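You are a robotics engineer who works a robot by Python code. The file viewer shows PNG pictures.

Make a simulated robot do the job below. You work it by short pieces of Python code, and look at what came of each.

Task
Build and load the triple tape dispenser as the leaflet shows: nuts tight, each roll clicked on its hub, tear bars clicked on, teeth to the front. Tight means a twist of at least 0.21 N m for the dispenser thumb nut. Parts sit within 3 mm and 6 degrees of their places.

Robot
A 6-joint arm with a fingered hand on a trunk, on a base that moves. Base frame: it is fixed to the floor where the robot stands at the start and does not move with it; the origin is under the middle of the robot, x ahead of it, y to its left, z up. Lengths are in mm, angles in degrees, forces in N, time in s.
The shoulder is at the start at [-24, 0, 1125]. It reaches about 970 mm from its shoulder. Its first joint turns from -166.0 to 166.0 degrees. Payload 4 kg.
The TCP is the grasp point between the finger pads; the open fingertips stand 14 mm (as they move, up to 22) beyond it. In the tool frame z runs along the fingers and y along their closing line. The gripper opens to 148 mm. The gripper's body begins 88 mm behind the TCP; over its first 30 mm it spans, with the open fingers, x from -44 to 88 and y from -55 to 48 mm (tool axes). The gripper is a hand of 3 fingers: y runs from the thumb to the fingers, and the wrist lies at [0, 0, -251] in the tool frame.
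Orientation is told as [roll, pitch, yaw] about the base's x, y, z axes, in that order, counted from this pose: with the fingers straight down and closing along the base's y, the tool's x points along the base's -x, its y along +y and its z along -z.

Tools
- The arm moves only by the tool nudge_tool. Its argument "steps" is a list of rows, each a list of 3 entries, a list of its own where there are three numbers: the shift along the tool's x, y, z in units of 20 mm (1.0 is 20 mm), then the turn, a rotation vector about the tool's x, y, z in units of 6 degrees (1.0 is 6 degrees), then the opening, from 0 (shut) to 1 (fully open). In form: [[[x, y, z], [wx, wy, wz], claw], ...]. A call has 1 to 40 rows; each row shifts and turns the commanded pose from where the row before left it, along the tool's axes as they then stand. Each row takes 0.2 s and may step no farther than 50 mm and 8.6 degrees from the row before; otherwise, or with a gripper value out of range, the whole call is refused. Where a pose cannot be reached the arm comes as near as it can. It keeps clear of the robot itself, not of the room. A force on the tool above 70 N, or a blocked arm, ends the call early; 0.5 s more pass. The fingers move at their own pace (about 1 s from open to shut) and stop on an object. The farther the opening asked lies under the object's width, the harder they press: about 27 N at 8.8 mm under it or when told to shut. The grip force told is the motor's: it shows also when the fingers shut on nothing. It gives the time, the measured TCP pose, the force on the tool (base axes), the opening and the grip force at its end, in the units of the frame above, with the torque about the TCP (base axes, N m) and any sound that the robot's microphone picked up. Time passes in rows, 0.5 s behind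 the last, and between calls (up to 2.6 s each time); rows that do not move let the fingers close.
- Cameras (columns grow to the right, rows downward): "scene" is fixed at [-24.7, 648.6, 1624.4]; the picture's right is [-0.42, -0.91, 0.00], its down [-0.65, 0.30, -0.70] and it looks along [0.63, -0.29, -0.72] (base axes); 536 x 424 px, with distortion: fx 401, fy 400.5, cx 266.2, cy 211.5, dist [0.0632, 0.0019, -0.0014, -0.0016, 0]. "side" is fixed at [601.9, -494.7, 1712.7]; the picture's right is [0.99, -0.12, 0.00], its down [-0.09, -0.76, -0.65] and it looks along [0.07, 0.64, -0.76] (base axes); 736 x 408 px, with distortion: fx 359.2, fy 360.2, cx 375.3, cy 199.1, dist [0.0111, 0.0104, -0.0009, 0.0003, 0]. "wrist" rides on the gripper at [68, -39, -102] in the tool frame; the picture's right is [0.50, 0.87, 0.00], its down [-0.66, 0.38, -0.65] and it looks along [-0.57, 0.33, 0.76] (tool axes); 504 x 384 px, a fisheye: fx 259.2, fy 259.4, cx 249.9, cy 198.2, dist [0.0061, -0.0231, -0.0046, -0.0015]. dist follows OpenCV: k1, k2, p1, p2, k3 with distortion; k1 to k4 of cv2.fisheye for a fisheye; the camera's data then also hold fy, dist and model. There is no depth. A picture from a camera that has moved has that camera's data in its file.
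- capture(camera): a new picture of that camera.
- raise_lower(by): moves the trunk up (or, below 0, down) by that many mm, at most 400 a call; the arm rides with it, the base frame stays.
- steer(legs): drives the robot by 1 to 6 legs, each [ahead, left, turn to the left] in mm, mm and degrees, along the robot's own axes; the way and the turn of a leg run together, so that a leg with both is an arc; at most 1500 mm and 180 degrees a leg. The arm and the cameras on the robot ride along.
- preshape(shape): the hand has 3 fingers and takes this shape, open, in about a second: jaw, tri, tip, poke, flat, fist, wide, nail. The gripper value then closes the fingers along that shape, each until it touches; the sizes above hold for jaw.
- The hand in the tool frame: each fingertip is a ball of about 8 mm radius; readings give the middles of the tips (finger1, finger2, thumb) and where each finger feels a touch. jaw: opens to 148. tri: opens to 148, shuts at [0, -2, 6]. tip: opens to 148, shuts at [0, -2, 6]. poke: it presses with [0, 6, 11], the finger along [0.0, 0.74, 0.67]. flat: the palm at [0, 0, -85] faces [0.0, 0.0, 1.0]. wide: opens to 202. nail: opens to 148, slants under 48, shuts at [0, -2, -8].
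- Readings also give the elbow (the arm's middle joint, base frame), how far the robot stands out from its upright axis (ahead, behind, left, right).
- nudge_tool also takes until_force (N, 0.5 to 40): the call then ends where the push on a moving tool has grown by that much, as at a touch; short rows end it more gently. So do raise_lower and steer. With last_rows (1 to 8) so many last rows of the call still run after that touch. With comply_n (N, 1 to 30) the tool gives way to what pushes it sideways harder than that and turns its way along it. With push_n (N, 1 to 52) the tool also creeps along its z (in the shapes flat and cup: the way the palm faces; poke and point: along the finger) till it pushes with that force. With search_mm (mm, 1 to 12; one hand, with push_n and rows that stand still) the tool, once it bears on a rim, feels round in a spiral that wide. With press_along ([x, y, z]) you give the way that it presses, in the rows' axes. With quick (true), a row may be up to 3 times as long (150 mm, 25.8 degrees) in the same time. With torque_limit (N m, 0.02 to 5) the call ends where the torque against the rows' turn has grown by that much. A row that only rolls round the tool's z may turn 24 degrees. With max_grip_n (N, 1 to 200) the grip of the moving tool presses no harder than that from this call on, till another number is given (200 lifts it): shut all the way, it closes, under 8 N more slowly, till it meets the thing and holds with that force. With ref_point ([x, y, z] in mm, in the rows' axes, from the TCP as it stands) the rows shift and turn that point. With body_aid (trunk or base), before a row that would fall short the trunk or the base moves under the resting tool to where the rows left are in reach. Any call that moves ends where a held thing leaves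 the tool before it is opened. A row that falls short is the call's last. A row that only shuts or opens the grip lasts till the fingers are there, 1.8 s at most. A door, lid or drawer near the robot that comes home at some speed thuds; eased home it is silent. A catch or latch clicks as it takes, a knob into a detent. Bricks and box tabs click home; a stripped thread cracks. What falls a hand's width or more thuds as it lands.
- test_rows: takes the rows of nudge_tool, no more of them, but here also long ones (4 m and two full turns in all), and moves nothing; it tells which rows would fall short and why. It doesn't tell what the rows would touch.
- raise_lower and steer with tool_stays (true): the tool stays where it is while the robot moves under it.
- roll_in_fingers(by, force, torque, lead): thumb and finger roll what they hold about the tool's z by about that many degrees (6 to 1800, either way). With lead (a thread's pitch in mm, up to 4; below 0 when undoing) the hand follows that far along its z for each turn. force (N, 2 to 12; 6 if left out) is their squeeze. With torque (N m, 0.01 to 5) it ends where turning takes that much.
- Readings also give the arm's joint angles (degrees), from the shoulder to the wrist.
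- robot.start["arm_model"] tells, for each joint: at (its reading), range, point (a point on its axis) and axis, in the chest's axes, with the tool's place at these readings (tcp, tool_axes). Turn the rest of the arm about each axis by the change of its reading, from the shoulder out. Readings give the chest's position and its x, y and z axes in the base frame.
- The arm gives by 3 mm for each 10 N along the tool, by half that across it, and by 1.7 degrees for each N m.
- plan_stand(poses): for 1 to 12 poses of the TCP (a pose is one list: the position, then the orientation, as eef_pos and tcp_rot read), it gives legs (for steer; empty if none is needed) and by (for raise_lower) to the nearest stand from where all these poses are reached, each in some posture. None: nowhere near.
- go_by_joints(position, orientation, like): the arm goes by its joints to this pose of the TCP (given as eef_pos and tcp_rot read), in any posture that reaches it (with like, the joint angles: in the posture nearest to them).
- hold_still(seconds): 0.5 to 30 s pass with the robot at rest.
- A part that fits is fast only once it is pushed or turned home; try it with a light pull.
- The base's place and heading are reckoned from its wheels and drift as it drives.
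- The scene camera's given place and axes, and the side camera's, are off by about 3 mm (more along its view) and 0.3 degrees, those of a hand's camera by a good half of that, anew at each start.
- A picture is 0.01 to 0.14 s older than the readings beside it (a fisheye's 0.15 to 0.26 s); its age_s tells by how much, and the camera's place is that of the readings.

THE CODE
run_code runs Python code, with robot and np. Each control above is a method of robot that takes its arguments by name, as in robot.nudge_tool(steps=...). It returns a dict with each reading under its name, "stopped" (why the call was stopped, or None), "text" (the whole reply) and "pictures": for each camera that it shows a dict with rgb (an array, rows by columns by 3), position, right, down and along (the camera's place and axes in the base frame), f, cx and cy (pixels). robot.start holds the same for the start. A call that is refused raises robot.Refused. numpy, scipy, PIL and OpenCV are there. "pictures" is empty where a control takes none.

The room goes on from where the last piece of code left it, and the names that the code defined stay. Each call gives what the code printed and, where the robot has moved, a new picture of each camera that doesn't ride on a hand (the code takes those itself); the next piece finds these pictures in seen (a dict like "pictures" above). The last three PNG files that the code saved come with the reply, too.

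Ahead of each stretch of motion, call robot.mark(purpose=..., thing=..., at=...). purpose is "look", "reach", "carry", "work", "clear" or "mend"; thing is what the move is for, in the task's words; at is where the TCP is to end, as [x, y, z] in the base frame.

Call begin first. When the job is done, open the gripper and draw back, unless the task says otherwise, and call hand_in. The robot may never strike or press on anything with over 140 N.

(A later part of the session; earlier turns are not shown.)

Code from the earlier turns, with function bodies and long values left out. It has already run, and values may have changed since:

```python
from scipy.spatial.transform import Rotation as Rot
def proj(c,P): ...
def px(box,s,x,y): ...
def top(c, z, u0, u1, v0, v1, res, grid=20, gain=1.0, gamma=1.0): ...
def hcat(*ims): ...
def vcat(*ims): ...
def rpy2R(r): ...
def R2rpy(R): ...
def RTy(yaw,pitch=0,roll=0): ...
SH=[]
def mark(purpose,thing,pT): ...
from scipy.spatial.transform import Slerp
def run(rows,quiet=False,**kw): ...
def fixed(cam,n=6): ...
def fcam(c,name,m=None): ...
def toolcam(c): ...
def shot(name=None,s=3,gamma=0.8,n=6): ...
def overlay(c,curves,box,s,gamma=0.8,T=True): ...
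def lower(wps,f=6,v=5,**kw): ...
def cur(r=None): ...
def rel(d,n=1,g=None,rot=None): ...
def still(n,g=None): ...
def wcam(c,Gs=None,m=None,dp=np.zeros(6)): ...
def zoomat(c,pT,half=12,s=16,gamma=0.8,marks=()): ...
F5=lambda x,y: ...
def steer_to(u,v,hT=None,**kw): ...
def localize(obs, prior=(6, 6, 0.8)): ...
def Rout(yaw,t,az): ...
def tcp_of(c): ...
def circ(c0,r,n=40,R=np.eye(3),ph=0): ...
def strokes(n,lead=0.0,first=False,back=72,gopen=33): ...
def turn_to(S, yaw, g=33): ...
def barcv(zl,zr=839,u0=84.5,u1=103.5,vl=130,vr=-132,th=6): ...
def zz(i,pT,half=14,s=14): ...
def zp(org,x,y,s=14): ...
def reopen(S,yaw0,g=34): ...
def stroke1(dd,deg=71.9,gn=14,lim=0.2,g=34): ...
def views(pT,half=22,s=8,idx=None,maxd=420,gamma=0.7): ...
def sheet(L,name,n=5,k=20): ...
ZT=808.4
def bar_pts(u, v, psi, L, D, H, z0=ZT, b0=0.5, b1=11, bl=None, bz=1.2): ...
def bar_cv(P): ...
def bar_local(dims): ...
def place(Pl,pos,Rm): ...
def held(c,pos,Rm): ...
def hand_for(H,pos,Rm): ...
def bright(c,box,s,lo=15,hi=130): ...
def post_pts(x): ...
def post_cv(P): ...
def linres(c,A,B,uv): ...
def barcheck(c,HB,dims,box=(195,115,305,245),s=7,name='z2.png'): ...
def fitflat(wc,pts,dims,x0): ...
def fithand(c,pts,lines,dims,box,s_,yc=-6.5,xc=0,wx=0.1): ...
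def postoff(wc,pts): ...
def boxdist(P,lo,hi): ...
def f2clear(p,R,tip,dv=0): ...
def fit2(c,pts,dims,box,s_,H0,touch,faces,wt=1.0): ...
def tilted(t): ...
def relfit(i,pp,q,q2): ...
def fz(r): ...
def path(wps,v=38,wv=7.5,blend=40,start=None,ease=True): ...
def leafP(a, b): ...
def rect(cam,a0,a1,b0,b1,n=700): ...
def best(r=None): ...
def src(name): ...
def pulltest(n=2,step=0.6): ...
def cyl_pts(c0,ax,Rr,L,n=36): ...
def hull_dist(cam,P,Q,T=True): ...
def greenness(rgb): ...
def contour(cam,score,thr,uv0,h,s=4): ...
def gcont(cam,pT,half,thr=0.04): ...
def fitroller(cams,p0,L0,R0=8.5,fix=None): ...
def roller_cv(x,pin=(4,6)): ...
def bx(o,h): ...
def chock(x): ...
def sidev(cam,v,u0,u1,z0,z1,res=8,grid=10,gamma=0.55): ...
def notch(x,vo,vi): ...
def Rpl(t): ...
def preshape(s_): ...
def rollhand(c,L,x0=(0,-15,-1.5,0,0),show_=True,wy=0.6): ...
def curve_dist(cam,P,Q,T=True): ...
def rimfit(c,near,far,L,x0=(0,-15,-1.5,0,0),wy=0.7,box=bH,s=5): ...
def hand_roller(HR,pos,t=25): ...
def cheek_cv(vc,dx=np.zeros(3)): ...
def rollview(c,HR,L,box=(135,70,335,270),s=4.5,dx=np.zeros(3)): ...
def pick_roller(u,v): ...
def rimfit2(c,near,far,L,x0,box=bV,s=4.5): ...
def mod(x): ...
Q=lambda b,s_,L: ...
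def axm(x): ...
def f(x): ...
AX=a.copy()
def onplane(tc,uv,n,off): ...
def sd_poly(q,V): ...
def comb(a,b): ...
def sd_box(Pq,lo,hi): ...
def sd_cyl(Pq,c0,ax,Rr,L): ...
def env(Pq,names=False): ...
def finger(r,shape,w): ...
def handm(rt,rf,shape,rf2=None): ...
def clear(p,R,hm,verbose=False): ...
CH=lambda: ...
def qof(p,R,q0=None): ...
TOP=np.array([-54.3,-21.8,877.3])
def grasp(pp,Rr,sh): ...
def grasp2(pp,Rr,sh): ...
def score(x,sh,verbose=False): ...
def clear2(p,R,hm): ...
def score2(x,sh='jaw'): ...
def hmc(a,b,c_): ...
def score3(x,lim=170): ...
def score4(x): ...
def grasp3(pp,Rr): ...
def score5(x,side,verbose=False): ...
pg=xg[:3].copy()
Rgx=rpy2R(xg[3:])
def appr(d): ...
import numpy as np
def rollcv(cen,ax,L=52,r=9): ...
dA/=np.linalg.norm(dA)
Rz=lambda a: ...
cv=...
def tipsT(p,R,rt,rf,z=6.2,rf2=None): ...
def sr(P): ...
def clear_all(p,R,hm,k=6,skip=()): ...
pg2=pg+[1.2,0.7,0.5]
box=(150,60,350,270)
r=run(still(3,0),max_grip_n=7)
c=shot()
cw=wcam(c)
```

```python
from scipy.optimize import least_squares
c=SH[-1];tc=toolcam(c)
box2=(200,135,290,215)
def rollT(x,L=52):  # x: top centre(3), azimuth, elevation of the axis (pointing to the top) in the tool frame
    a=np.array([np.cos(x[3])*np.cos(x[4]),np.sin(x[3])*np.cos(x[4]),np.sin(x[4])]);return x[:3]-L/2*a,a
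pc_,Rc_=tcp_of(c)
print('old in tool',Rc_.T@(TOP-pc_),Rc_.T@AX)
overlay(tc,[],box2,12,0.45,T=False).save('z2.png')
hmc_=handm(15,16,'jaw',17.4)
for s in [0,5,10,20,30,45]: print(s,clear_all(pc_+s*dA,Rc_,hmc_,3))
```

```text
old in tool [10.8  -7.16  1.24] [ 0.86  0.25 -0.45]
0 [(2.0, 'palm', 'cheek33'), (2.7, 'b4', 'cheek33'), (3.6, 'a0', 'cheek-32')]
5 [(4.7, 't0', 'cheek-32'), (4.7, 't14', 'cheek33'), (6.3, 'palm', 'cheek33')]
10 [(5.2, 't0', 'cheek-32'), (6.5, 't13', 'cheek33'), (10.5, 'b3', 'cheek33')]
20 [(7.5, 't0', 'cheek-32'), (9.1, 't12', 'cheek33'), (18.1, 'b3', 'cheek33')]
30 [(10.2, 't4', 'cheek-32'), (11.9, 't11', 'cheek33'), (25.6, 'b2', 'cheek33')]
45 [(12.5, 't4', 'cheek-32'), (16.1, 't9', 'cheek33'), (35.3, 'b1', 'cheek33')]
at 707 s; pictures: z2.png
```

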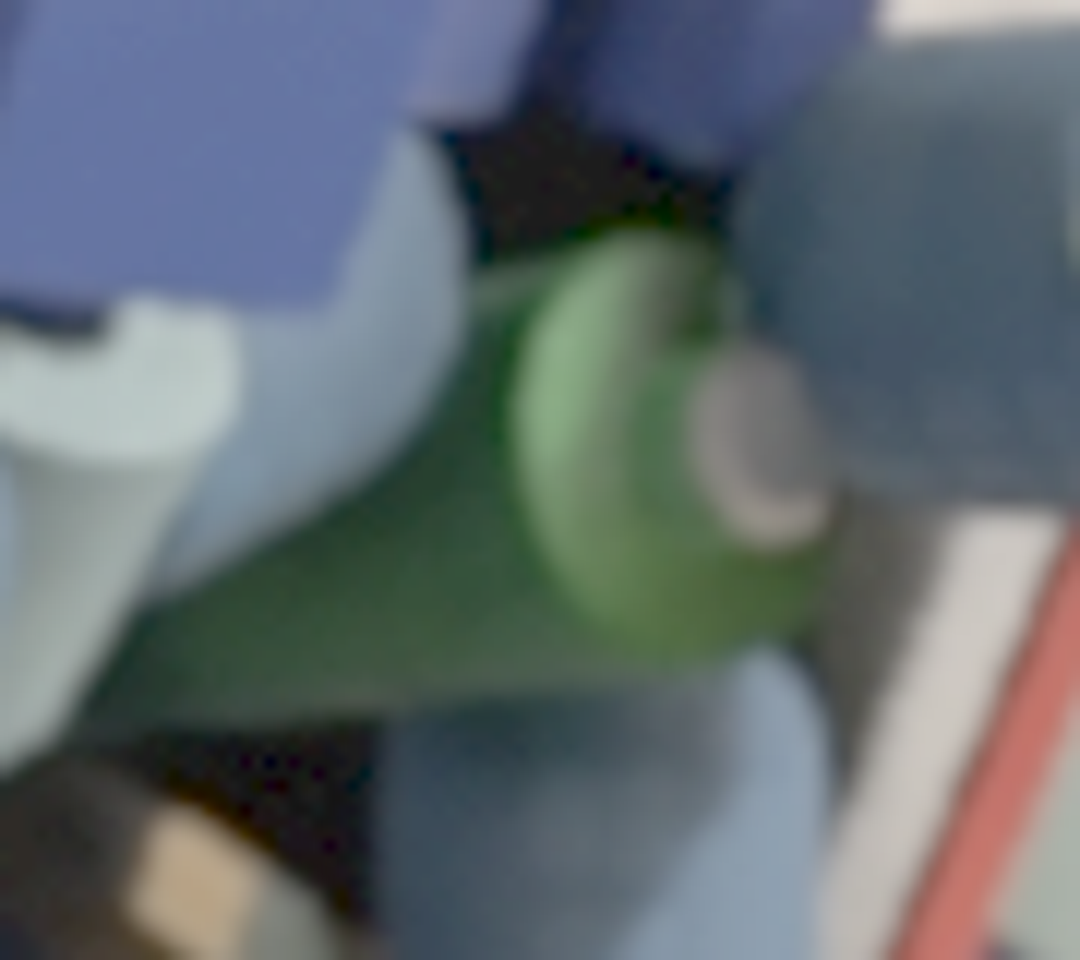

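```python
rim=np.array([px(box2,12,*q) for q in [(640,228),(560,280),(515,370),(520,500),(560,595),(630,655),(700,668),(790,635),(828,560)]])
edge=np.array([px(box2,12,*q) for q in [(480,278),(550,255),(130,740),(300,722),(500,690)]])
pinc=px(box2,12,765,447)
def resid(x):
    cen,a=rollT(x);cvs=rollcv(cen,a)
    P=cyl_pts(cen,a,9,52)
    r1=curve_dist(tc,cvs[0],rim,T=False);r2=hull_dist(tc,np.vstack(cvs[:2]),edge,T=False)
    r3=proj(tc,cen+31.5*a)-pinc
    # contacts: balls 8 + roller 9
    r4=[]
    for b in ([0.4,-15,6.6],[-14.9,9,5.4]):
        d=np.array(b)-cen;r4.append((np.linalg.norm(d-(d@a)*a)-16.3)*0.7)
    return np.r_[np.ravel(r1),np.ravel(r2),r3,r4]
s_=least_squares(resid,[8,3,1,0.4,-0.4]);xr=s_.x;cenH,axH=rollT(xr)
print(xr,cenH,axH,np.round(s_.fun,1))
print('T',pc_+Rc_@xr[:3],Rc_@axH,pc_+Rc_@(cenH-26*axH))
ia=overlay(tc,rollcv(cenH,axH),(170,100,310,230),6,0.5,T=False)
dU=np.array([0.4,0.1,0.91]);dU/=np.linalg.norm(dU)
p0,R0_c=cur()
r=lower([(p0+20*dU,R0_c,None)],f=3,v=4)
c=shot();tc=toolcam(c)
hcat(ia,overlay(tc,rollcv(cenH,axH),(170,100,310,230),6,0.5,T=False)).save('z2.png')
```

```text
[ 5.08  1.37  2.41  0.3  -0.6 ] [-15.41  -4.95  17.11] [ 0.79  0.24 -0.57] [ 0.9  0.  -0.2 -0.4  0.1  0.2  0.1  0.6 -0.2  0.6  0.7  0.2  0.4 -0.2  0.3 -1.2 -1.3 -0.9]
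T [-62.22 -15.82 880.18] [ 0.32 -0.49  0.81] [-78.63   9.7  837.95]
t 708.3 T pos [-53.8  -9.3 897.7] rpy [45.3 20.5 99.4] F(T) [0.1 0.3 0. ] M(T) [-0.    0.01 -0.01] w 19.3 grip 5.0 stop: None
   tips [[13.3, 8.9, 4.7], [-15.3, 8.1, 5.8], [0.1, -16.7, 6.7]] q [5.8, 40.1, 0.0, 104.5, -27.7, 72.3, -169.6] {'touch': [[10.3, 4.7, 2.5], [-12.4, 3.3, 6.8], [-1.8, -10.4, 5.6]], "joints allow a turn about the tool's z of": [340.0, 0.0], 'stops so far': 1}
shot 156 6 cam [688.3 198.2 961.9]
at 708 s; pictures: scene, side, z2.png
```

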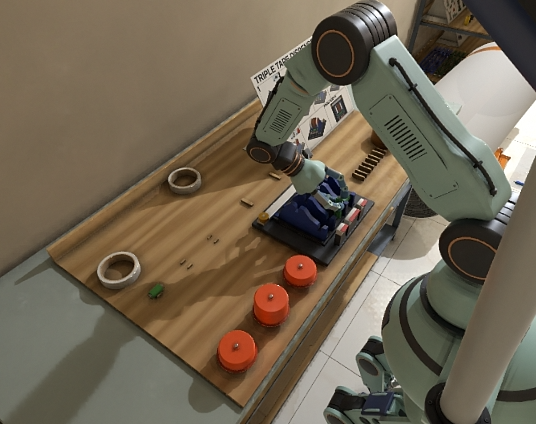

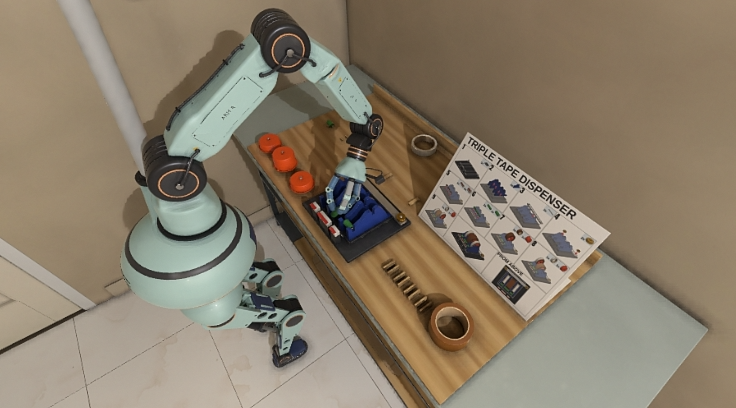

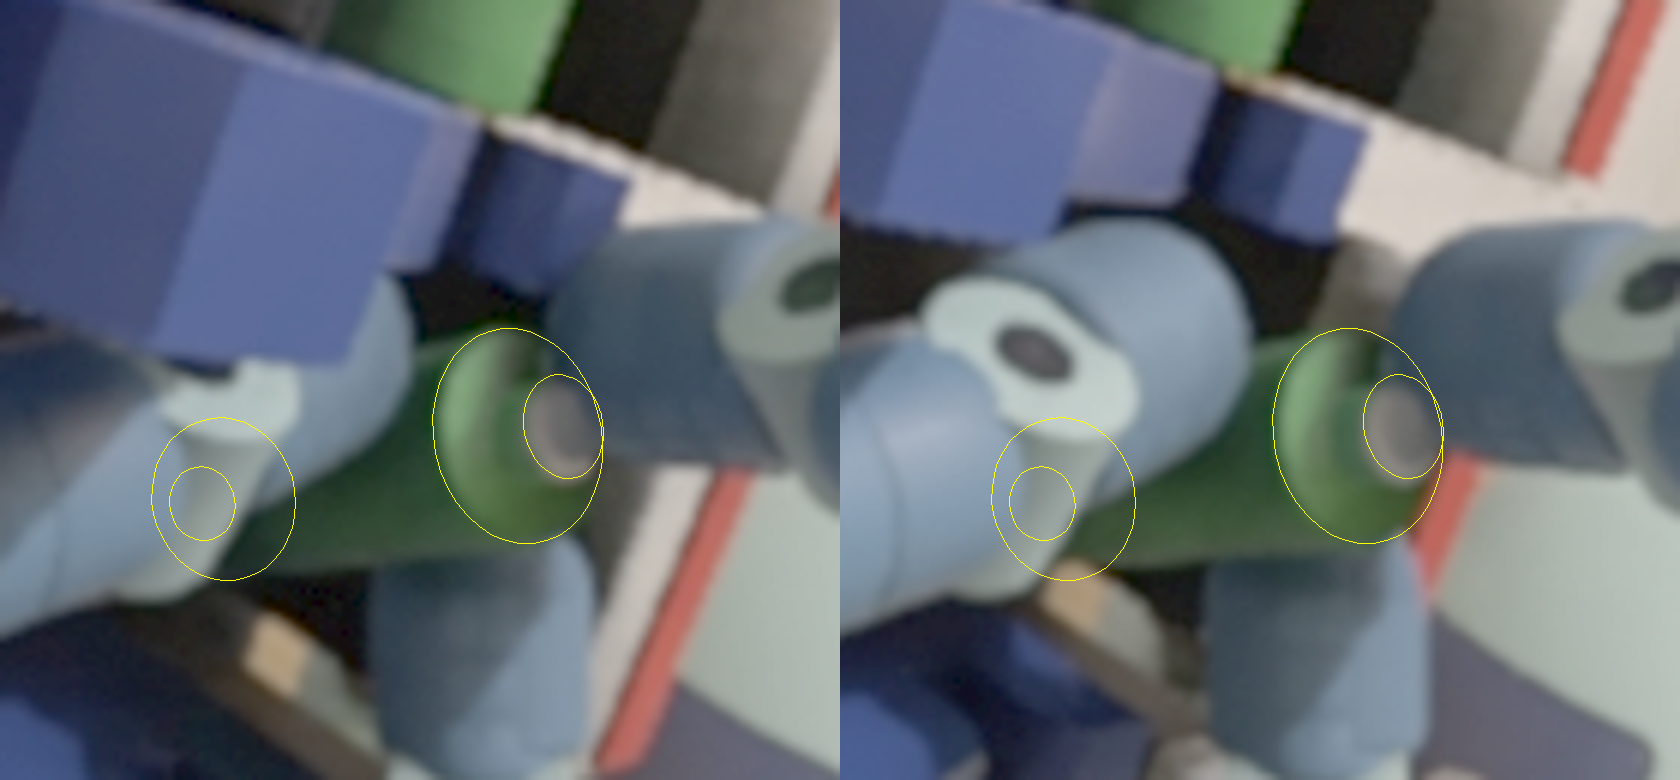

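```python
sc=fcam(fixed('scene'),'scene')
im0=top(sc,815,120,240,220,480,4)
L=[]
for i,c_ in enumerate(SH):
    if c_.get('stand')==3:
        p_,R_=tcp_of(c_)
        if p_[0]>100 and p_[1]>150: L.append((i,p_.round(1).tolist()))
print(L)
im0.save('z2.png')
```

```text
[(131, [186.9, 229.3, 870.4]), (132, [186.6, 228.1, 819.4]), (133, [190.2, 227.8, 814.9]), (134, [190.5, 228.0, 815.8]), (135, [191.1, 227.7, 817.8]), (136, [190.0, 228.5, 827.3]), (137, [190.0, 228.5, 827.3]), (141, [187.4, 328.2, 831.8]), (142, [191.6, 330.8, 817.1]), (143, [191.8, 330.5, 828.7])]
at 708 s; pictures: z2.png
```

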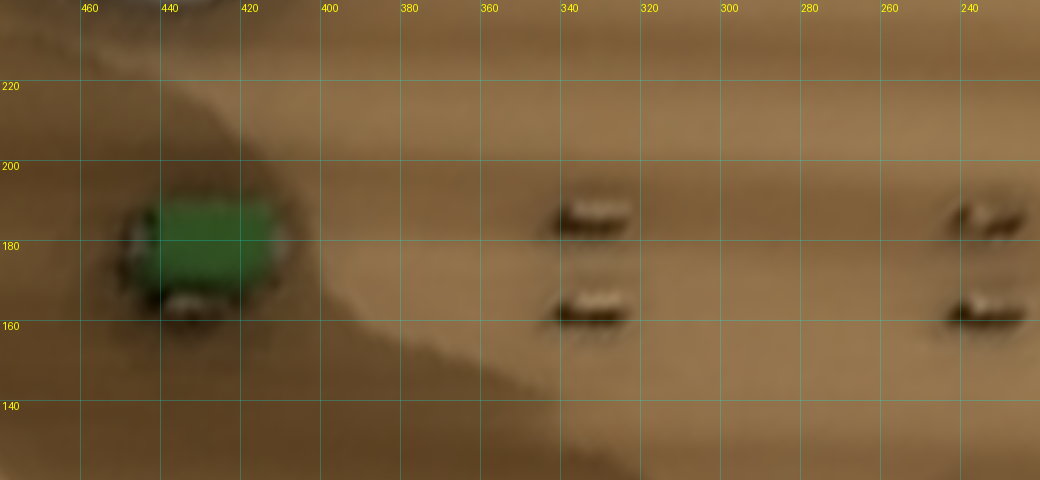

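```python
def R_for(aT,aW,up_y=0.0):
    # rotation that maps tool vector aT to world vector aW with the tool's y as level as asked
    aT=aT/np.linalg.norm(aT);aW=aW/np.linalg.norm(aW)
    R0_=Rot.align_vectors([aW],[aT])[0].as_matrix();bst=None
    for ang in np.arange(0,360,0.25):
        R=Rot.from_rotvec(np.radians(ang)*aW).as_matrix()@R0_
        if R[2,2]<0:
            e=abs(R[2,1]-up_y)
            if bst is None or e<bst[0]: bst=(e,R)
    return bst[1]
th=np.radians(12)
Rset=R_for(axH,np.array([0,-np.cos(th),np.sin(th)]))
farT=cenH-26*axH
pset=np.array([177.5,229.5,ZT+9*np.cos(th)])-Rset@farT
print(R2rpy(Rset),pset,qof(pset,Rset,np.array([5.8,40.1,104.5,-27.7,72.3,-169.6])))
hmc_=handm(16.7,16,'jaw',17.4)
print(clear_all(pset,Rset,hmc_,3),clear_all(pset,Rset,handm(27,27,'jaw'),3))
p0,R0_c=cur()
p1=p0+72*dU;p2=np.array([60,90,975.]);p3=pset+[0,0,90];p4=pset+[0,0,25]
R1=R0_c@Rz(5)
sl=Slerp([0,1],Rot.from_matrix([R1,Rset]))
wps=[(p1,R1,None),(p2,sl([0.5]).as_matrix()[0],None),(p3,Rset,None),(p4,Rset,None)]
out,rw=path(wps,22,4.5,35)
print(len(rw),type(out[0]),len(out[0]))
def rollpts(p,R,cen,a,L=52): return p+(cen+np.outer(np.linspace(-L/2,L/2,9),a))@R.T
for o in out[::2]:
    pp_,RR=o[0],o[1]
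    e=env(rollpts(pp_,RR,cenH,axH),True)
    print(pp_.round(0),round(min(float(np.min(v)) for v in e.values())-9,1),clear_all(pp_,RR,hmc_,1))
print(robot.test_rows(steps=rw[:40])['text'].split('\n')[0])
```

```text
[ -0.11 -23.24 104.46] [177.9  182.58 832.24] (array([   4.15,   48.98,   83.05,   28.42,   52.61, -220.75]), np.float64(0.03213659011303864))
[(5.3, 'a0', 'table'), (10.8, 't0', 'table'), (16.7, 'b0', 'table')] [(1.5, 'a0', 'table'), (10.8, 't0', 'table'), (20.0, 'b0', 'table')]
22 <class 'tuple'> 3
[-49.  -8. 909.] 6.5 [(9.9, 't4', 'cheek-32')]
[-32.  -3. 945.] 19.8 [(27.7, 't3', 'cheek-32')]
[-11.  13. 964.] 19.2 [(42.1, 't0', 'cheek33')]
[ 13.  39. 968.] 16.7 [(43.6, 't0', 'cheek33')]
[ 36.  64. 972.] 25.2 [(49.3, 't0', 'cheek75')]
[ 63.  91. 971.] 50.2 [(60.2, 'a0', 'cheek75')]
[ 91. 115. 961.] 73.4 [(66.4, 'a0', 'cheek75')]
[123. 140. 947.] 76.3 [(78.8, 'a0', 'clamp')]
[156. 165. 932.] 82.9 [(74.5, 'a0', 'clamp')]
[176. 181. 907.] 74.3 [(67.1, 'a4', 'clamp')]
[178. 183. 866.] 33.5 [(39.0, 'a0', 'table')]
would fall short: row 6, 7, 8, 9, 10, 11, 12, 13, 14, 15, 16, 17, 18 (row 6: joint 6 at its end (1 is at the shoulder); short by 9.0 mm and 3.0 degrees; another posture of the arm reaches the last pose; with body_aid the robot looks for a place from which the rows are in reach)
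at 708 s; pictures: scene, side
```

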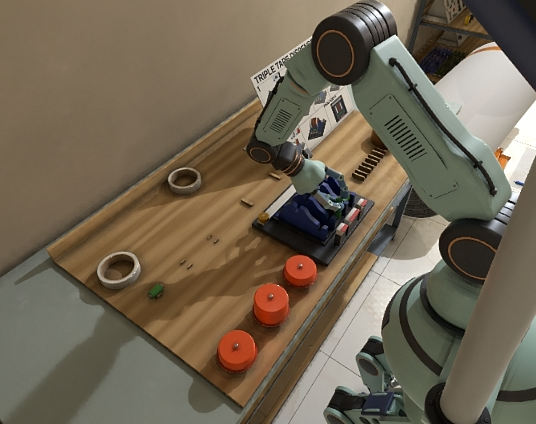

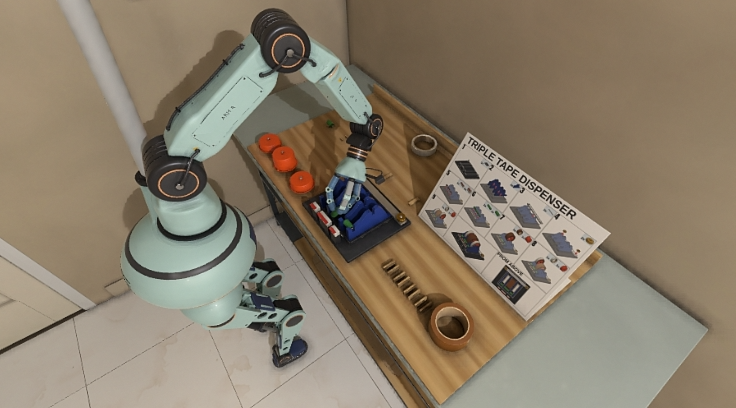

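```python
Rset=R_for(axH,np.array([0,np.cos(th),np.sin(th)]))
pset=np.array([177.5,229.0,ZT+9*np.cos(th)])-Rset@farT
print(R2rpy(Rset),pset)
p1=p0+72*dU;p2=np.array([40,90,985.]);p2b=np.array([125,200,965.]);p3=pset+[0,0,85];p4=pset+[0,0,25]
R1=R0_c@Rz(6)
Rm1=RTy(45);Rm1=rpy2R([18,0,48]);Rm2=rpy2R([3,-8,-20])
wps=[(p1,R1,None),(p2,Rm1,None),(p2b,Rm2,None),(p3,Rset,None),(p4,Rset,None)]
out,rw=path(wps,24,6.5,35)
print(len(rw));q=np.array([5.8,40.1,104.5,-27.7,72.3,-169.6])
for o in out[::2]:
    pp_,RR=o[0],o[1];q=qof(pp_,RR,q)[0]
    e=env(rollpts(pp_,RR,cenH,axH),True)
    print(pp_.round(0),R2rpy(RR).round(0),q[5].round(0),round(min(float(np.min(v)) for v in e.values())-9,1),clear_all(pp_,RR,hmc_,1))
print(robot.test_rows(steps=rw[:40])['text'].split('\n')[0])
```

```text
[ -0.08 -23.24 -75.56] [177.1  275.92 832.24]
35
[-49.  -8. 910.] [45. 21. 99.] -170.0 6.4 [(10.1, 't4', 'cheek-32')]
[-32.  -2. 946.] [44. 24. 96.] -168.0 20.0 [(28.7, 't2', 'cheek-32')]
[-15.  13. 965.] [37. 22. 85.] -166.0 17.8 [(44.6, 't0', 'cheek33')]
[  3.  37. 972.] [30. 17. 73.] -164.0 19.1 [(48.8, 't0', 'cheek33')]
[ 18.  59. 978.] [24. 10. 62.] -161.0 26.0 [(55.8, 't0', 'cheek33')]
[ 33.  80. 981.] [19.  3. 52.] -159.0 44.3 [(59.9, 't0', 'cheek75')]
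[ 49. 101. 982.] [16.  0. 40.] -151.0 63.0 [(65.0, 't0', 'cheek75')]
[ 65. 122. 979.] [13. -0. 28.] -137.0 77.0 [(72.9, 't0', 'cheek75')]
[ 80. 142. 976.] [10. -1. 16.] -122.0 82.9 [(84.9, 't0', 'cheek75')]
[ 96. 162. 972.] [ 7. -3.  3.] -104.0 85.6 [(100.2, 't2', 'cheek75')]
[111. 181. 968.] [ 5. -6. -9.] -84.0 91.2 [(105.9, 't0', 'clamp')]
[124. 200. 962.] [  3.  -8. -21.] -59.0 96.2 [(108.5, 't0', 'clamp')]
[137. 218. 953.] [  1. -11. -33.] -34.0 100.0 [(113.1, 't0', 'clamp')]
[149. 235. 943.] [ -0. -15. -45.] -10.0 103.2 [(117.6, 'a0', 'table')]
[161. 252. 932.] [ -1. -18. -58.] 8.0 95.7 [(105.9, 'a0', 'table')]
[173. 270. 914.] [ -0. -22. -70.] 24.0 79.9 [(86.8, 'a0', 'table')]
[177. 276. 889.] [ -0. -23. -76.] 31.0 56.7 [(62.2, 'a0', 'table')]
[177. 276. 857.] [ -0. -23. -76.] 33.0 24.8 [(30.3, 'a0', 'table')]
every row is in reach
at 708 s; pictures: scene, side
```

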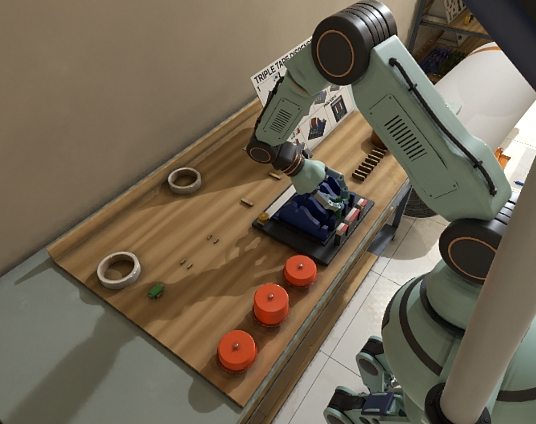

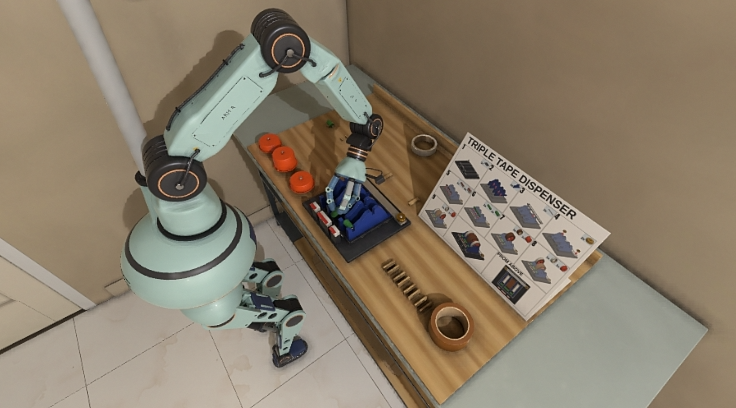

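```python
mark('mend','long roller',pset)
r=run(rw)
c=shot();cw=wcam(c);pc_,Rc_=tcp_of(c)
def chock_cv(u,v,zt=815.7):
    L=[]
    for s_ in (-1,1):
        L.append(np.array([[u+s_*9,v-8,zt],[u+s_*13,v-8,zt],[u+s_*13,v+8,zt],[u+s_*9,v+8,zt],[u+s_*9,v-8,zt]]))
    return L
box=(130,70,330,250)
cvs=rollcv(pc_+Rc_@cenH,Rc_@axH)+chock_cv(177.5,229.3)
hcat(overlay(cw,cvs,box,4,0.7),overlay(cw,[],box,4,0.7)).save('z2.png')
```

```text
t 715.8 T pos [177.5 277.3 855.1] rpy [ -0.4 -23.3 -75.6] F(T) [ 0.6  0.  -0.5] M(T) [0.01 0.   0.02] w 18.5 grip 4.8 stop: None
   tips [[15.0, 6.7, 5.9], [-14.4, 9.6, 4.4], [0.1, -16.7, 6.7]] q [-24.8, 46.1, 0.0, 85.9, -34.8, 50.5, 32.7] {'touch': [[10.2, 4.5, 4.2], [-12.2, 3.9, 6.6], [-1.7, -10.5, 6.0]], "joints allow a turn about the tool's z of": [140.0, -200.0], 'stops so far': 1}
shot 157 6 cam [537.3 580.8 921.5]
at 716 s; pictures: scene, side, z2.png
```

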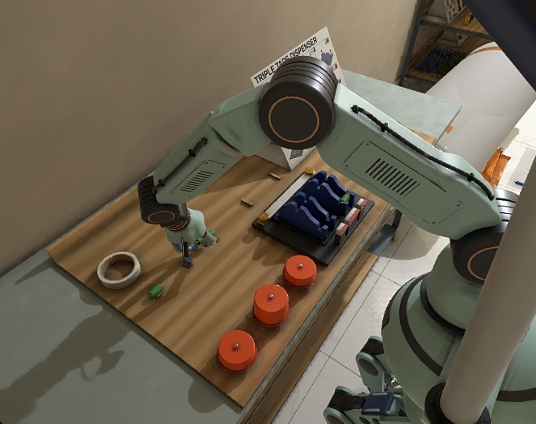

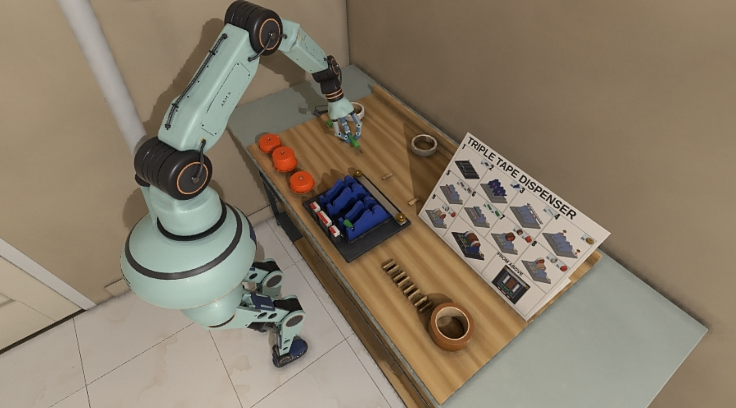

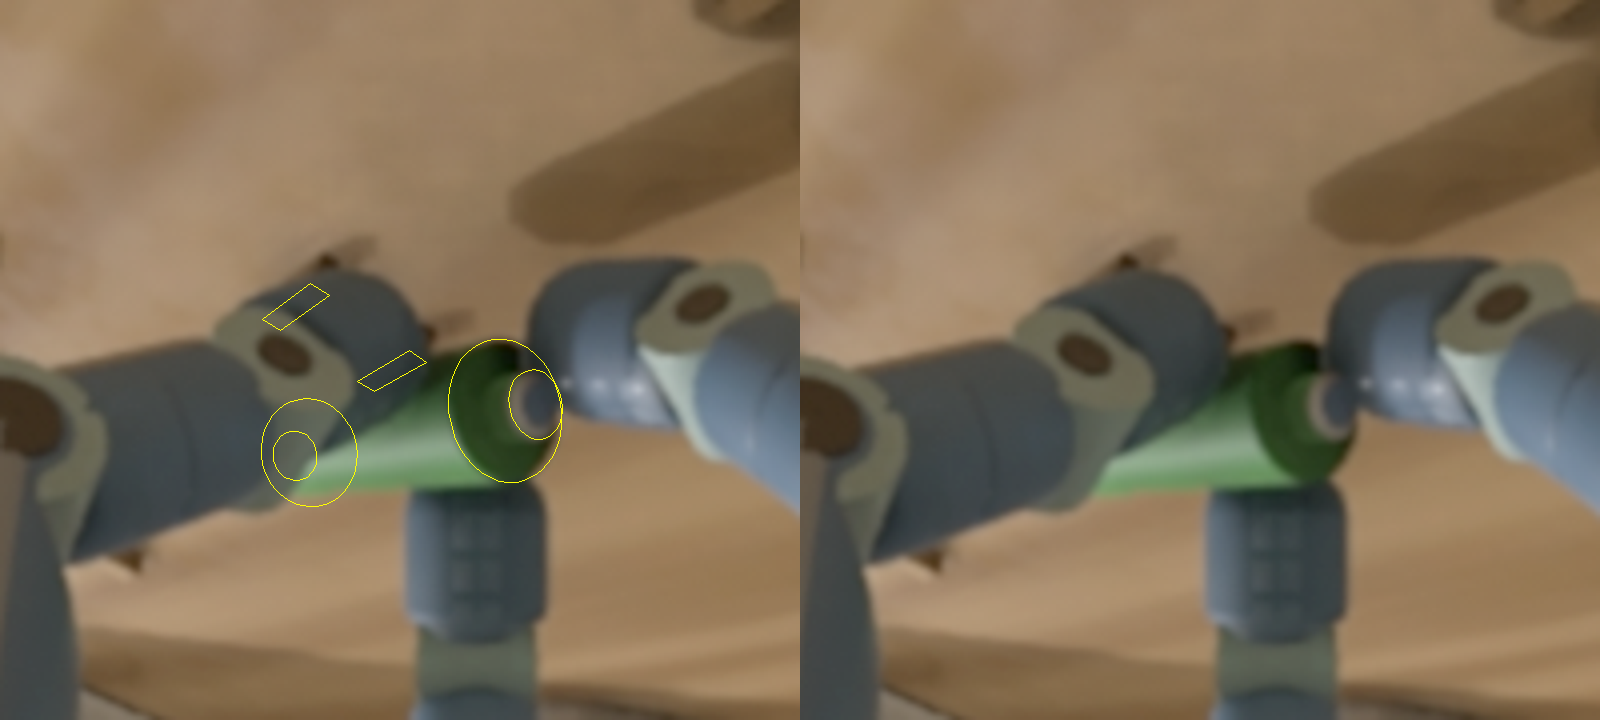

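```python
tc=toolcam(c);box2=(190,140,280,205)
sc=fcam(fixed('scene'),'scene');sd=fcam(fixed('side'),'side')
cvs=rollcv(pc_+Rc_@cenH,Rc_@axH)+chock_cv(177.5,229.3)
pm=pc_+Rc_@farT
a_=overlay(tc,rollcv(cenH,axH),box2,12,0.6,T=False)
b_=hcat(zoomat(sc,pm,18,15,0.7,cvs),zoomat(sd,pm,18,15,0.7,cvs))
b2_=hcat(zoomat(sc,pm,18,15,0.7),zoomat(sd,pm,18,15,0.7))
vcat(a_,b_,b2_).save('z2.png')
```

```text
at 716 s; pictures: z2.png
```

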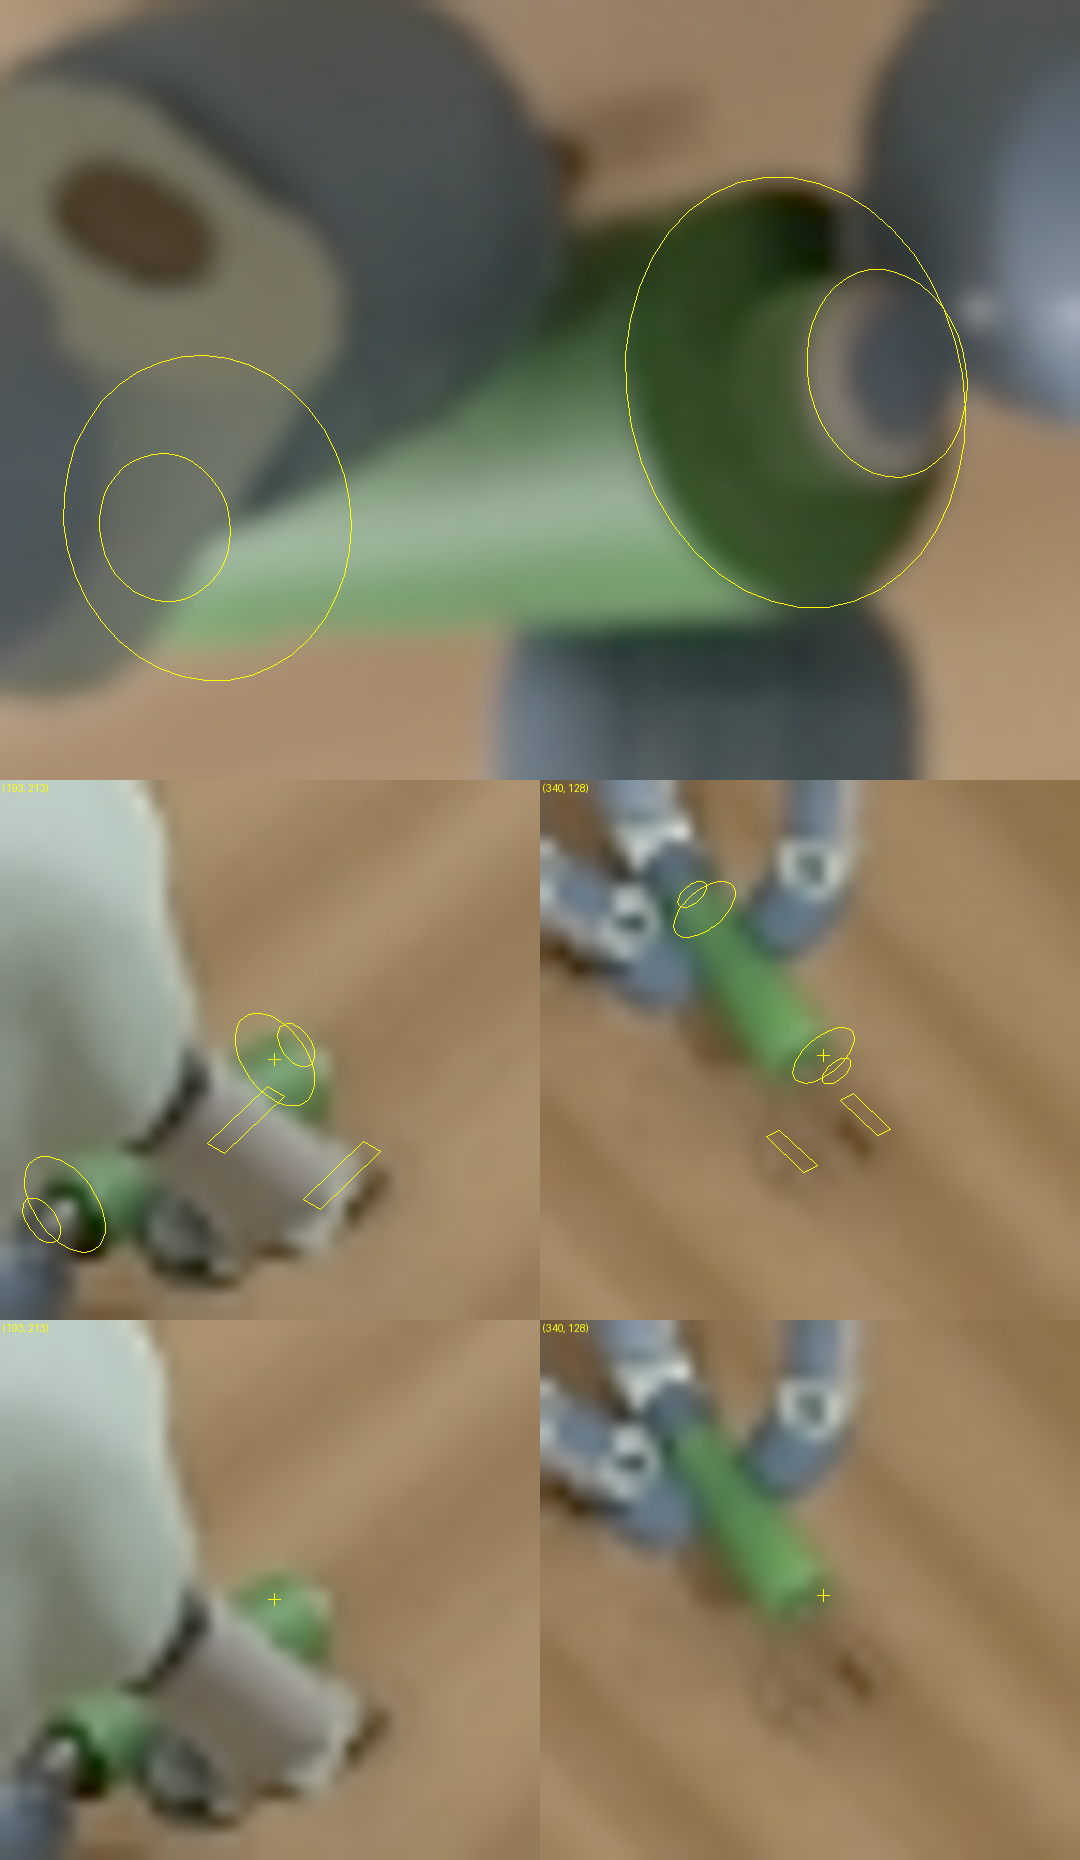

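```python
rim=np.array([px(box2,12,*q) for q in [(790,187),(690,225),(630,320),(640,450),(700,550),(800,603),(870,590),(920,520)]])
edge=np.array([px(box2,12,*q) for q in [(580,228),(680,205),(180,648),(330,642),(470,632),(600,626),(720,615)]])
pinc=px(box2,12,880,380)
bs=(193,213,229,249);bd=(340,128,376,164)
e_sc=np.array([px(bs,15,*q) for q in [(245,262),(280,250),(315,268),(333,300),(325,338),(85,382),(120,368),(95,475),(135,448)]])
e_sd=np.array([px(bd,15,*q) for q in [(175,205),(200,245),(235,298),(210,135),(245,190),(290,255),(275,295)]])
def resid(x):
    cen,a=rollT(x);cvs=rollcv(cen,a)
    r1=curve_dist(tc,cvs[0],rim,T=False);r2=hull_dist(tc,np.vstack(cvs[:2]),edge,T=False)
    r3=proj(tc,cen+31.5*a)-pinc
    W=pc_+np.vstack(cvs[:2])@Rc_.T
    r5=hull_dist(sc,W+x[5:8],e_sc);r6=hull_dist(sd,W+x[8:11],e_sd)
    r4=[]
    for b in ([0.1,-16.7,6.7],[-14.6,9.0,5.0]):
        d=np.array(b)-cen;r4.append((np.linalg.norm(d-(d@a)*a)-16.3)*0.7)
    return np.r_[np.ravel(r1),np.ravel(r2),r3*0.5,r4,np.ravel(r5)*1.5,np.ravel(r6)*1.5,x[5:]*0.4]
s_=least_squares(resid,np.r_[xr,np.zeros(6)]);xr2=s_.x;cenH,axH=rollT(xr2)
print(xr2,cenH,axH,np.round(s_.fun,1))
farT=cenH-26*axH
print('far',pc_+Rc_@farT,'near',pc_+Rc_@xr2[:3],Rc_@axH)
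cvs=rollcv(pc_+Rc_@cenH,Rc_@axH)+chock_cv(177.5,229.3)
vcat(overlay(tc,rollcv(cenH,axH),box2,12,0.6,T=False),hcat(zoomat(sc,pm,18,15,0.7,cvs),zoomat(sd,pm,18,15,0.7,cvs))).save('z2.png')
```

```text
[ 4.03  1.71  3.7   0.38 -0.59 -1.92  0.25 -1.69 -1.16  1.3   0.48] [-16.04  -6.33  18.13] [ 0.77  0.31 -0.55] [-0.3 -0.5  0.5 -0.  -0.6 -0.4  0.2 -0.4 -0.3 -0.4 -0.4  0.  -0.   0.3  0.   0.3  0.  -0.2 -0.6  0.7  0.  -0.1 -0.2 -0.5 -1.4 -2.  -0.6 -1.1 -0.4 -0.2  0.
 -0.1 -0.4 -0.5 -0.6 -0.8  0.1 -0.7 -0.5  0.5  0.2]
far [174.93 229.07 839.23] near [178.73 279.82 849.92] [0.07 0.98 0.21]
at 716 s; pictures: z2.png
```

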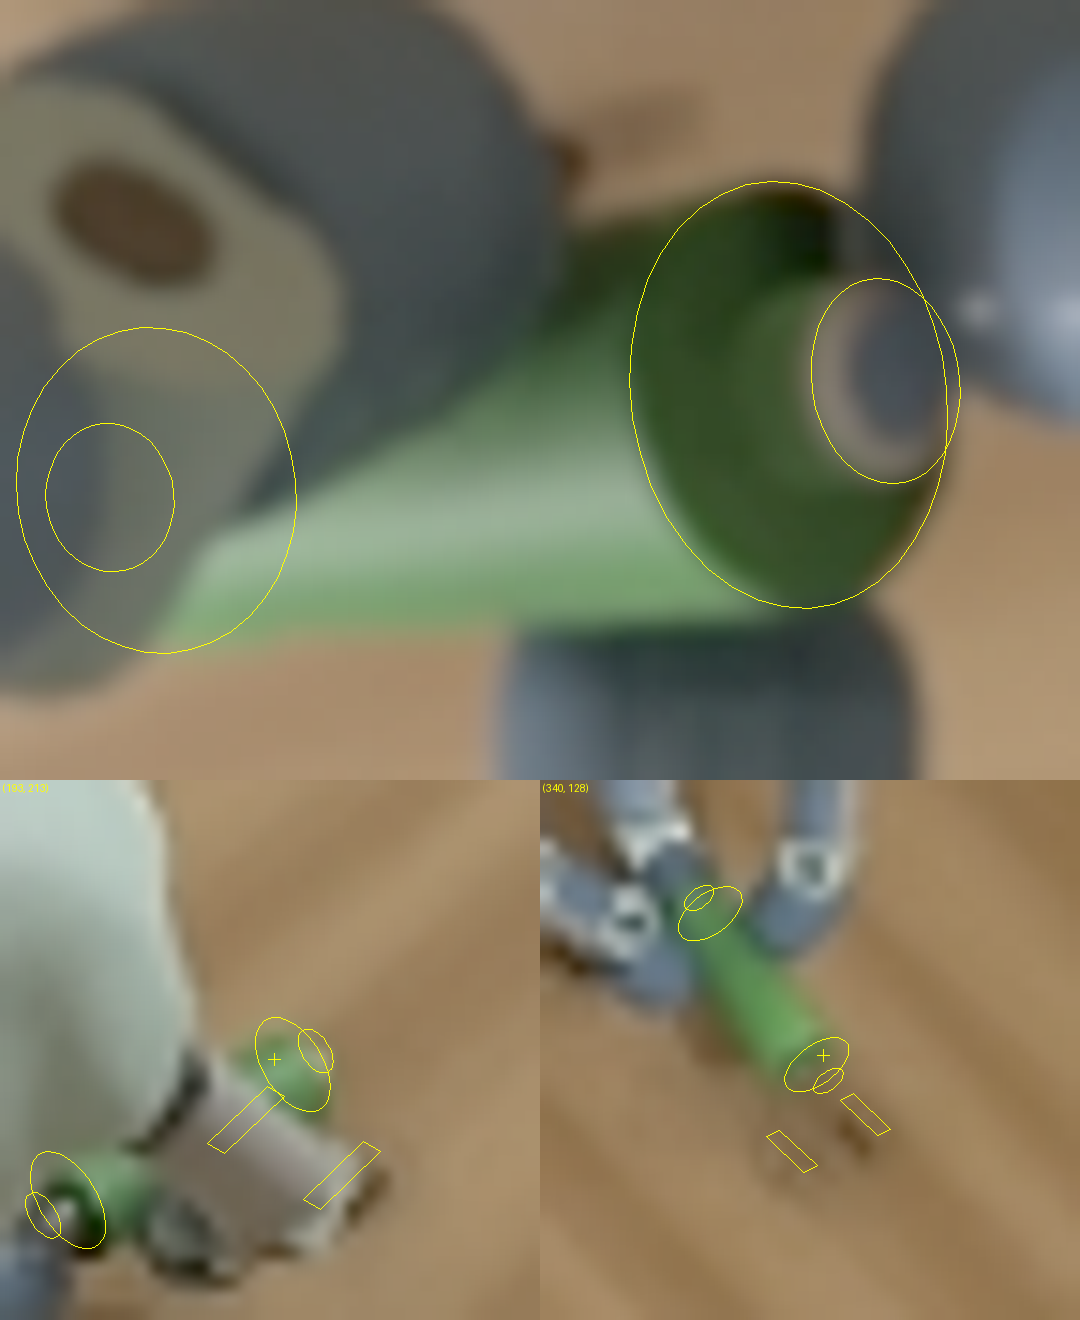

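```python
th=np.radians(11.5)
Rset=R_for(axH,np.array([0,np.cos(th),np.sin(th)]))
pset=np.array([177.7,228.5,ZT+9*np.cos(th)+0.3])-Rset@farT
print(R2rpy(Rset),pset,clear_all(pset,Rset,handm(26,26,'jaw'),2))
r=lower([(pset+[0,0,12],Rset,None),(pset,Rset,None)],f=1.5,v=3)
c=shot();cw=wcam(c);pc_,Rc_=tcp_of(c);print(pc_+Rc_@farT)
cvs=rollcv(pc_+Rc_@cenH,Rc_@axH)+chock_cv(177.5,229.3)
sc=fcam(fixed('scene'),'scene');sd=fcam(fixed('side'),'side');pm=pc_+Rc_@farT
vcat(hcat(overlay(cw,cvs,box,3,0.7),overlay(cw,[],box,3,0.7)),hcat(zoomat(sc,pm,18,15,0.7),zoomat(sd,pm,18,15,0.7))).save('z2.png')
```

```text
[ -0.05 -23.58 -71.56] [176.78 276.81 832.9 ] [(2.4, 'a0', 'table'), (11.5, 't0', 'table')]
t 717.7 T pos [178.  275.2 833.3] rpy [  0.3 -23.5 -71.5] F(T) [-0.1  1.   0.6] M(T) [-0.    0.01 -0.01] w 19.0 grip 5.2 stop: None
   tips [[13.7, 8.0, 5.8], [-14.7, 8.1, 6.3], [0.1, -16.7, 6.7]] q [-24.7, 47.6, 0.0, 87.6, -38.4, 46.2, 32.9] {'touch': [[8.6, 5.4, 4.3], [-11.7, 2.9, 7.1], [-2.4, -11.6, 5.6]], "joints allow a turn about the tool's z of": [140.0, -200.0], 'stops so far': 1}
shot 158 6 cam [534.2 571.9 900.3]
[179.05 227.03 817.94]
at 718 s; pictures: scene, side, z2.png
```

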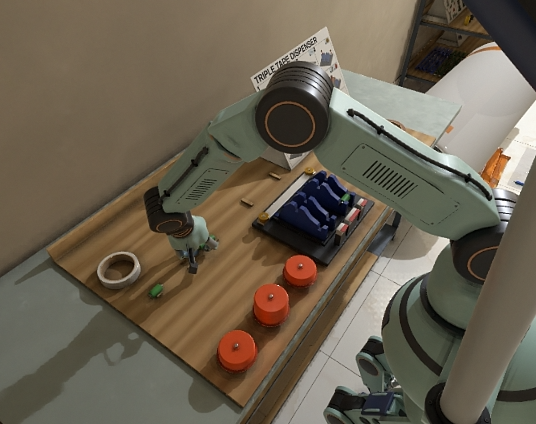

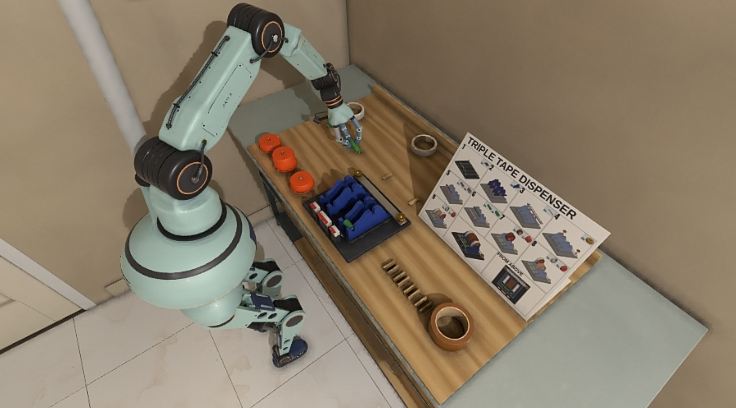

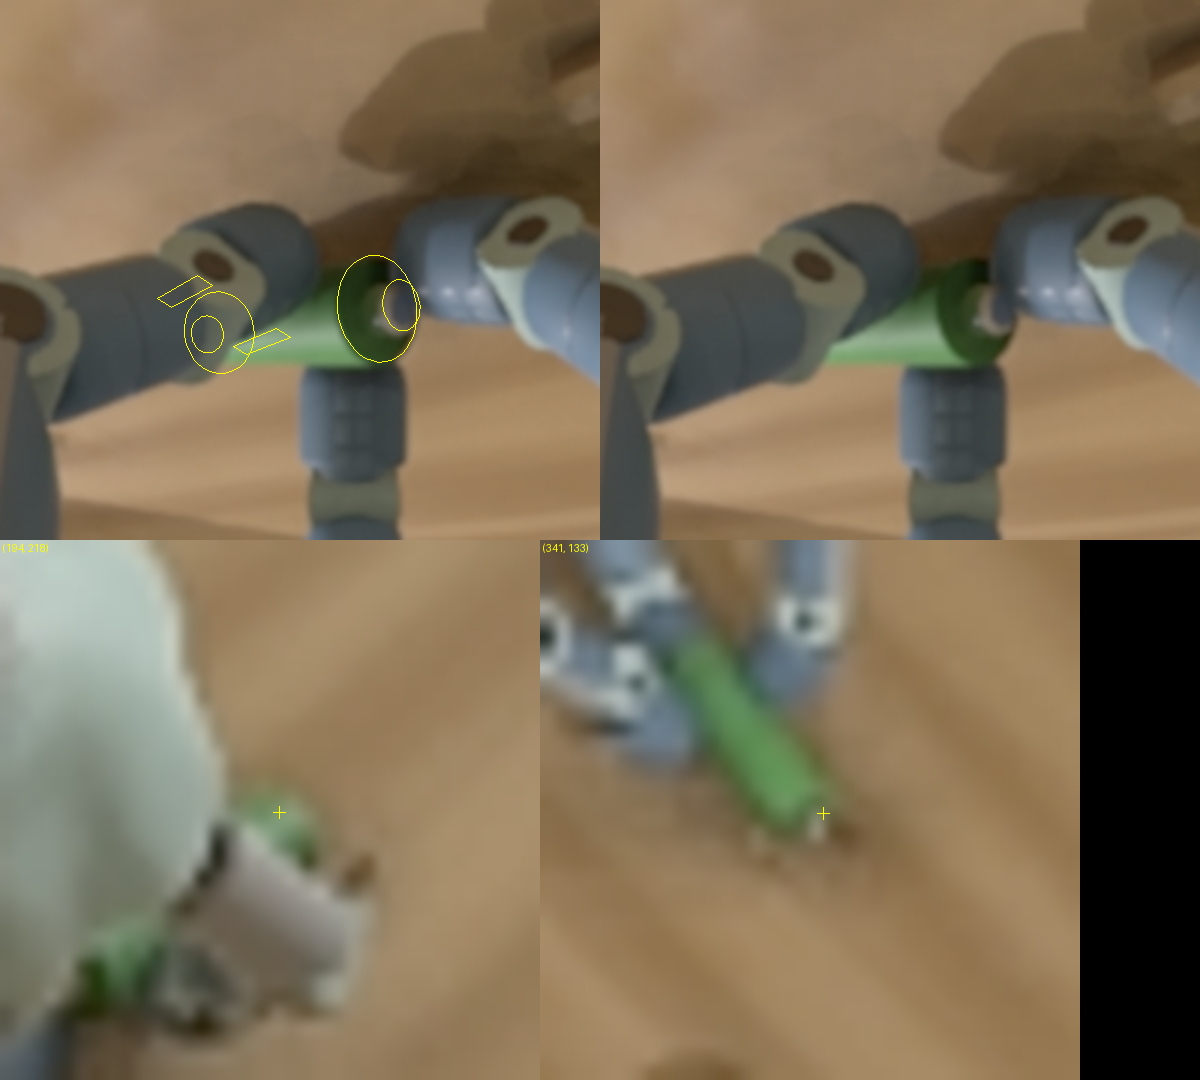

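```python
r=run(rel([-1.2,0,0],1)+still(3,34))
c=shot();cw=wcam(c);pc_,Rc_=tcp_of(c)
cvs=rollcv([177.5,254,ZT+9],[0,1,0])+chock_cv(177.5,229.3)
sc=fcam(fixed('scene'),'scene');sd=fcam(fixed('side'),'side');pm=np.array([177.5,245,ZT+9])
vcat(hcat(overlay(cw,cvs,box,3,0.7),overlay(cw,[],box,3,0.7)),hcat(zoomat(sc,pm,18,15,0.7),zoomat(sd,pm,18,15,0.7))).save('z2.png')
```

```text
t 719.2 T pos [176.4 275.6 833.1] rpy [  0.4 -23.6 -71.6] F(T) [-0.3  0.2 -0.5] M(T) [-0.02 -0.03  0.03] w 34.5 grip 0.0 stop: None
   tips [[21.3, 10.8, 6.0], [-21.9, 12.3, 6.3], [-0.2, -24.9, 5.0]] q [-24.7, 47.4, 0.0, 88.2, -38.6, 45.9, 33.2] {'mean force': [-0.38, -0.09, 0.33], "joints allow a turn about the tool's z of": [140.0, -200.0], 'stops so far': 1}
shot 159 6 cam [532.8 570.1 899. ]
at 719 s; pictures: scene, side, z2.png
```

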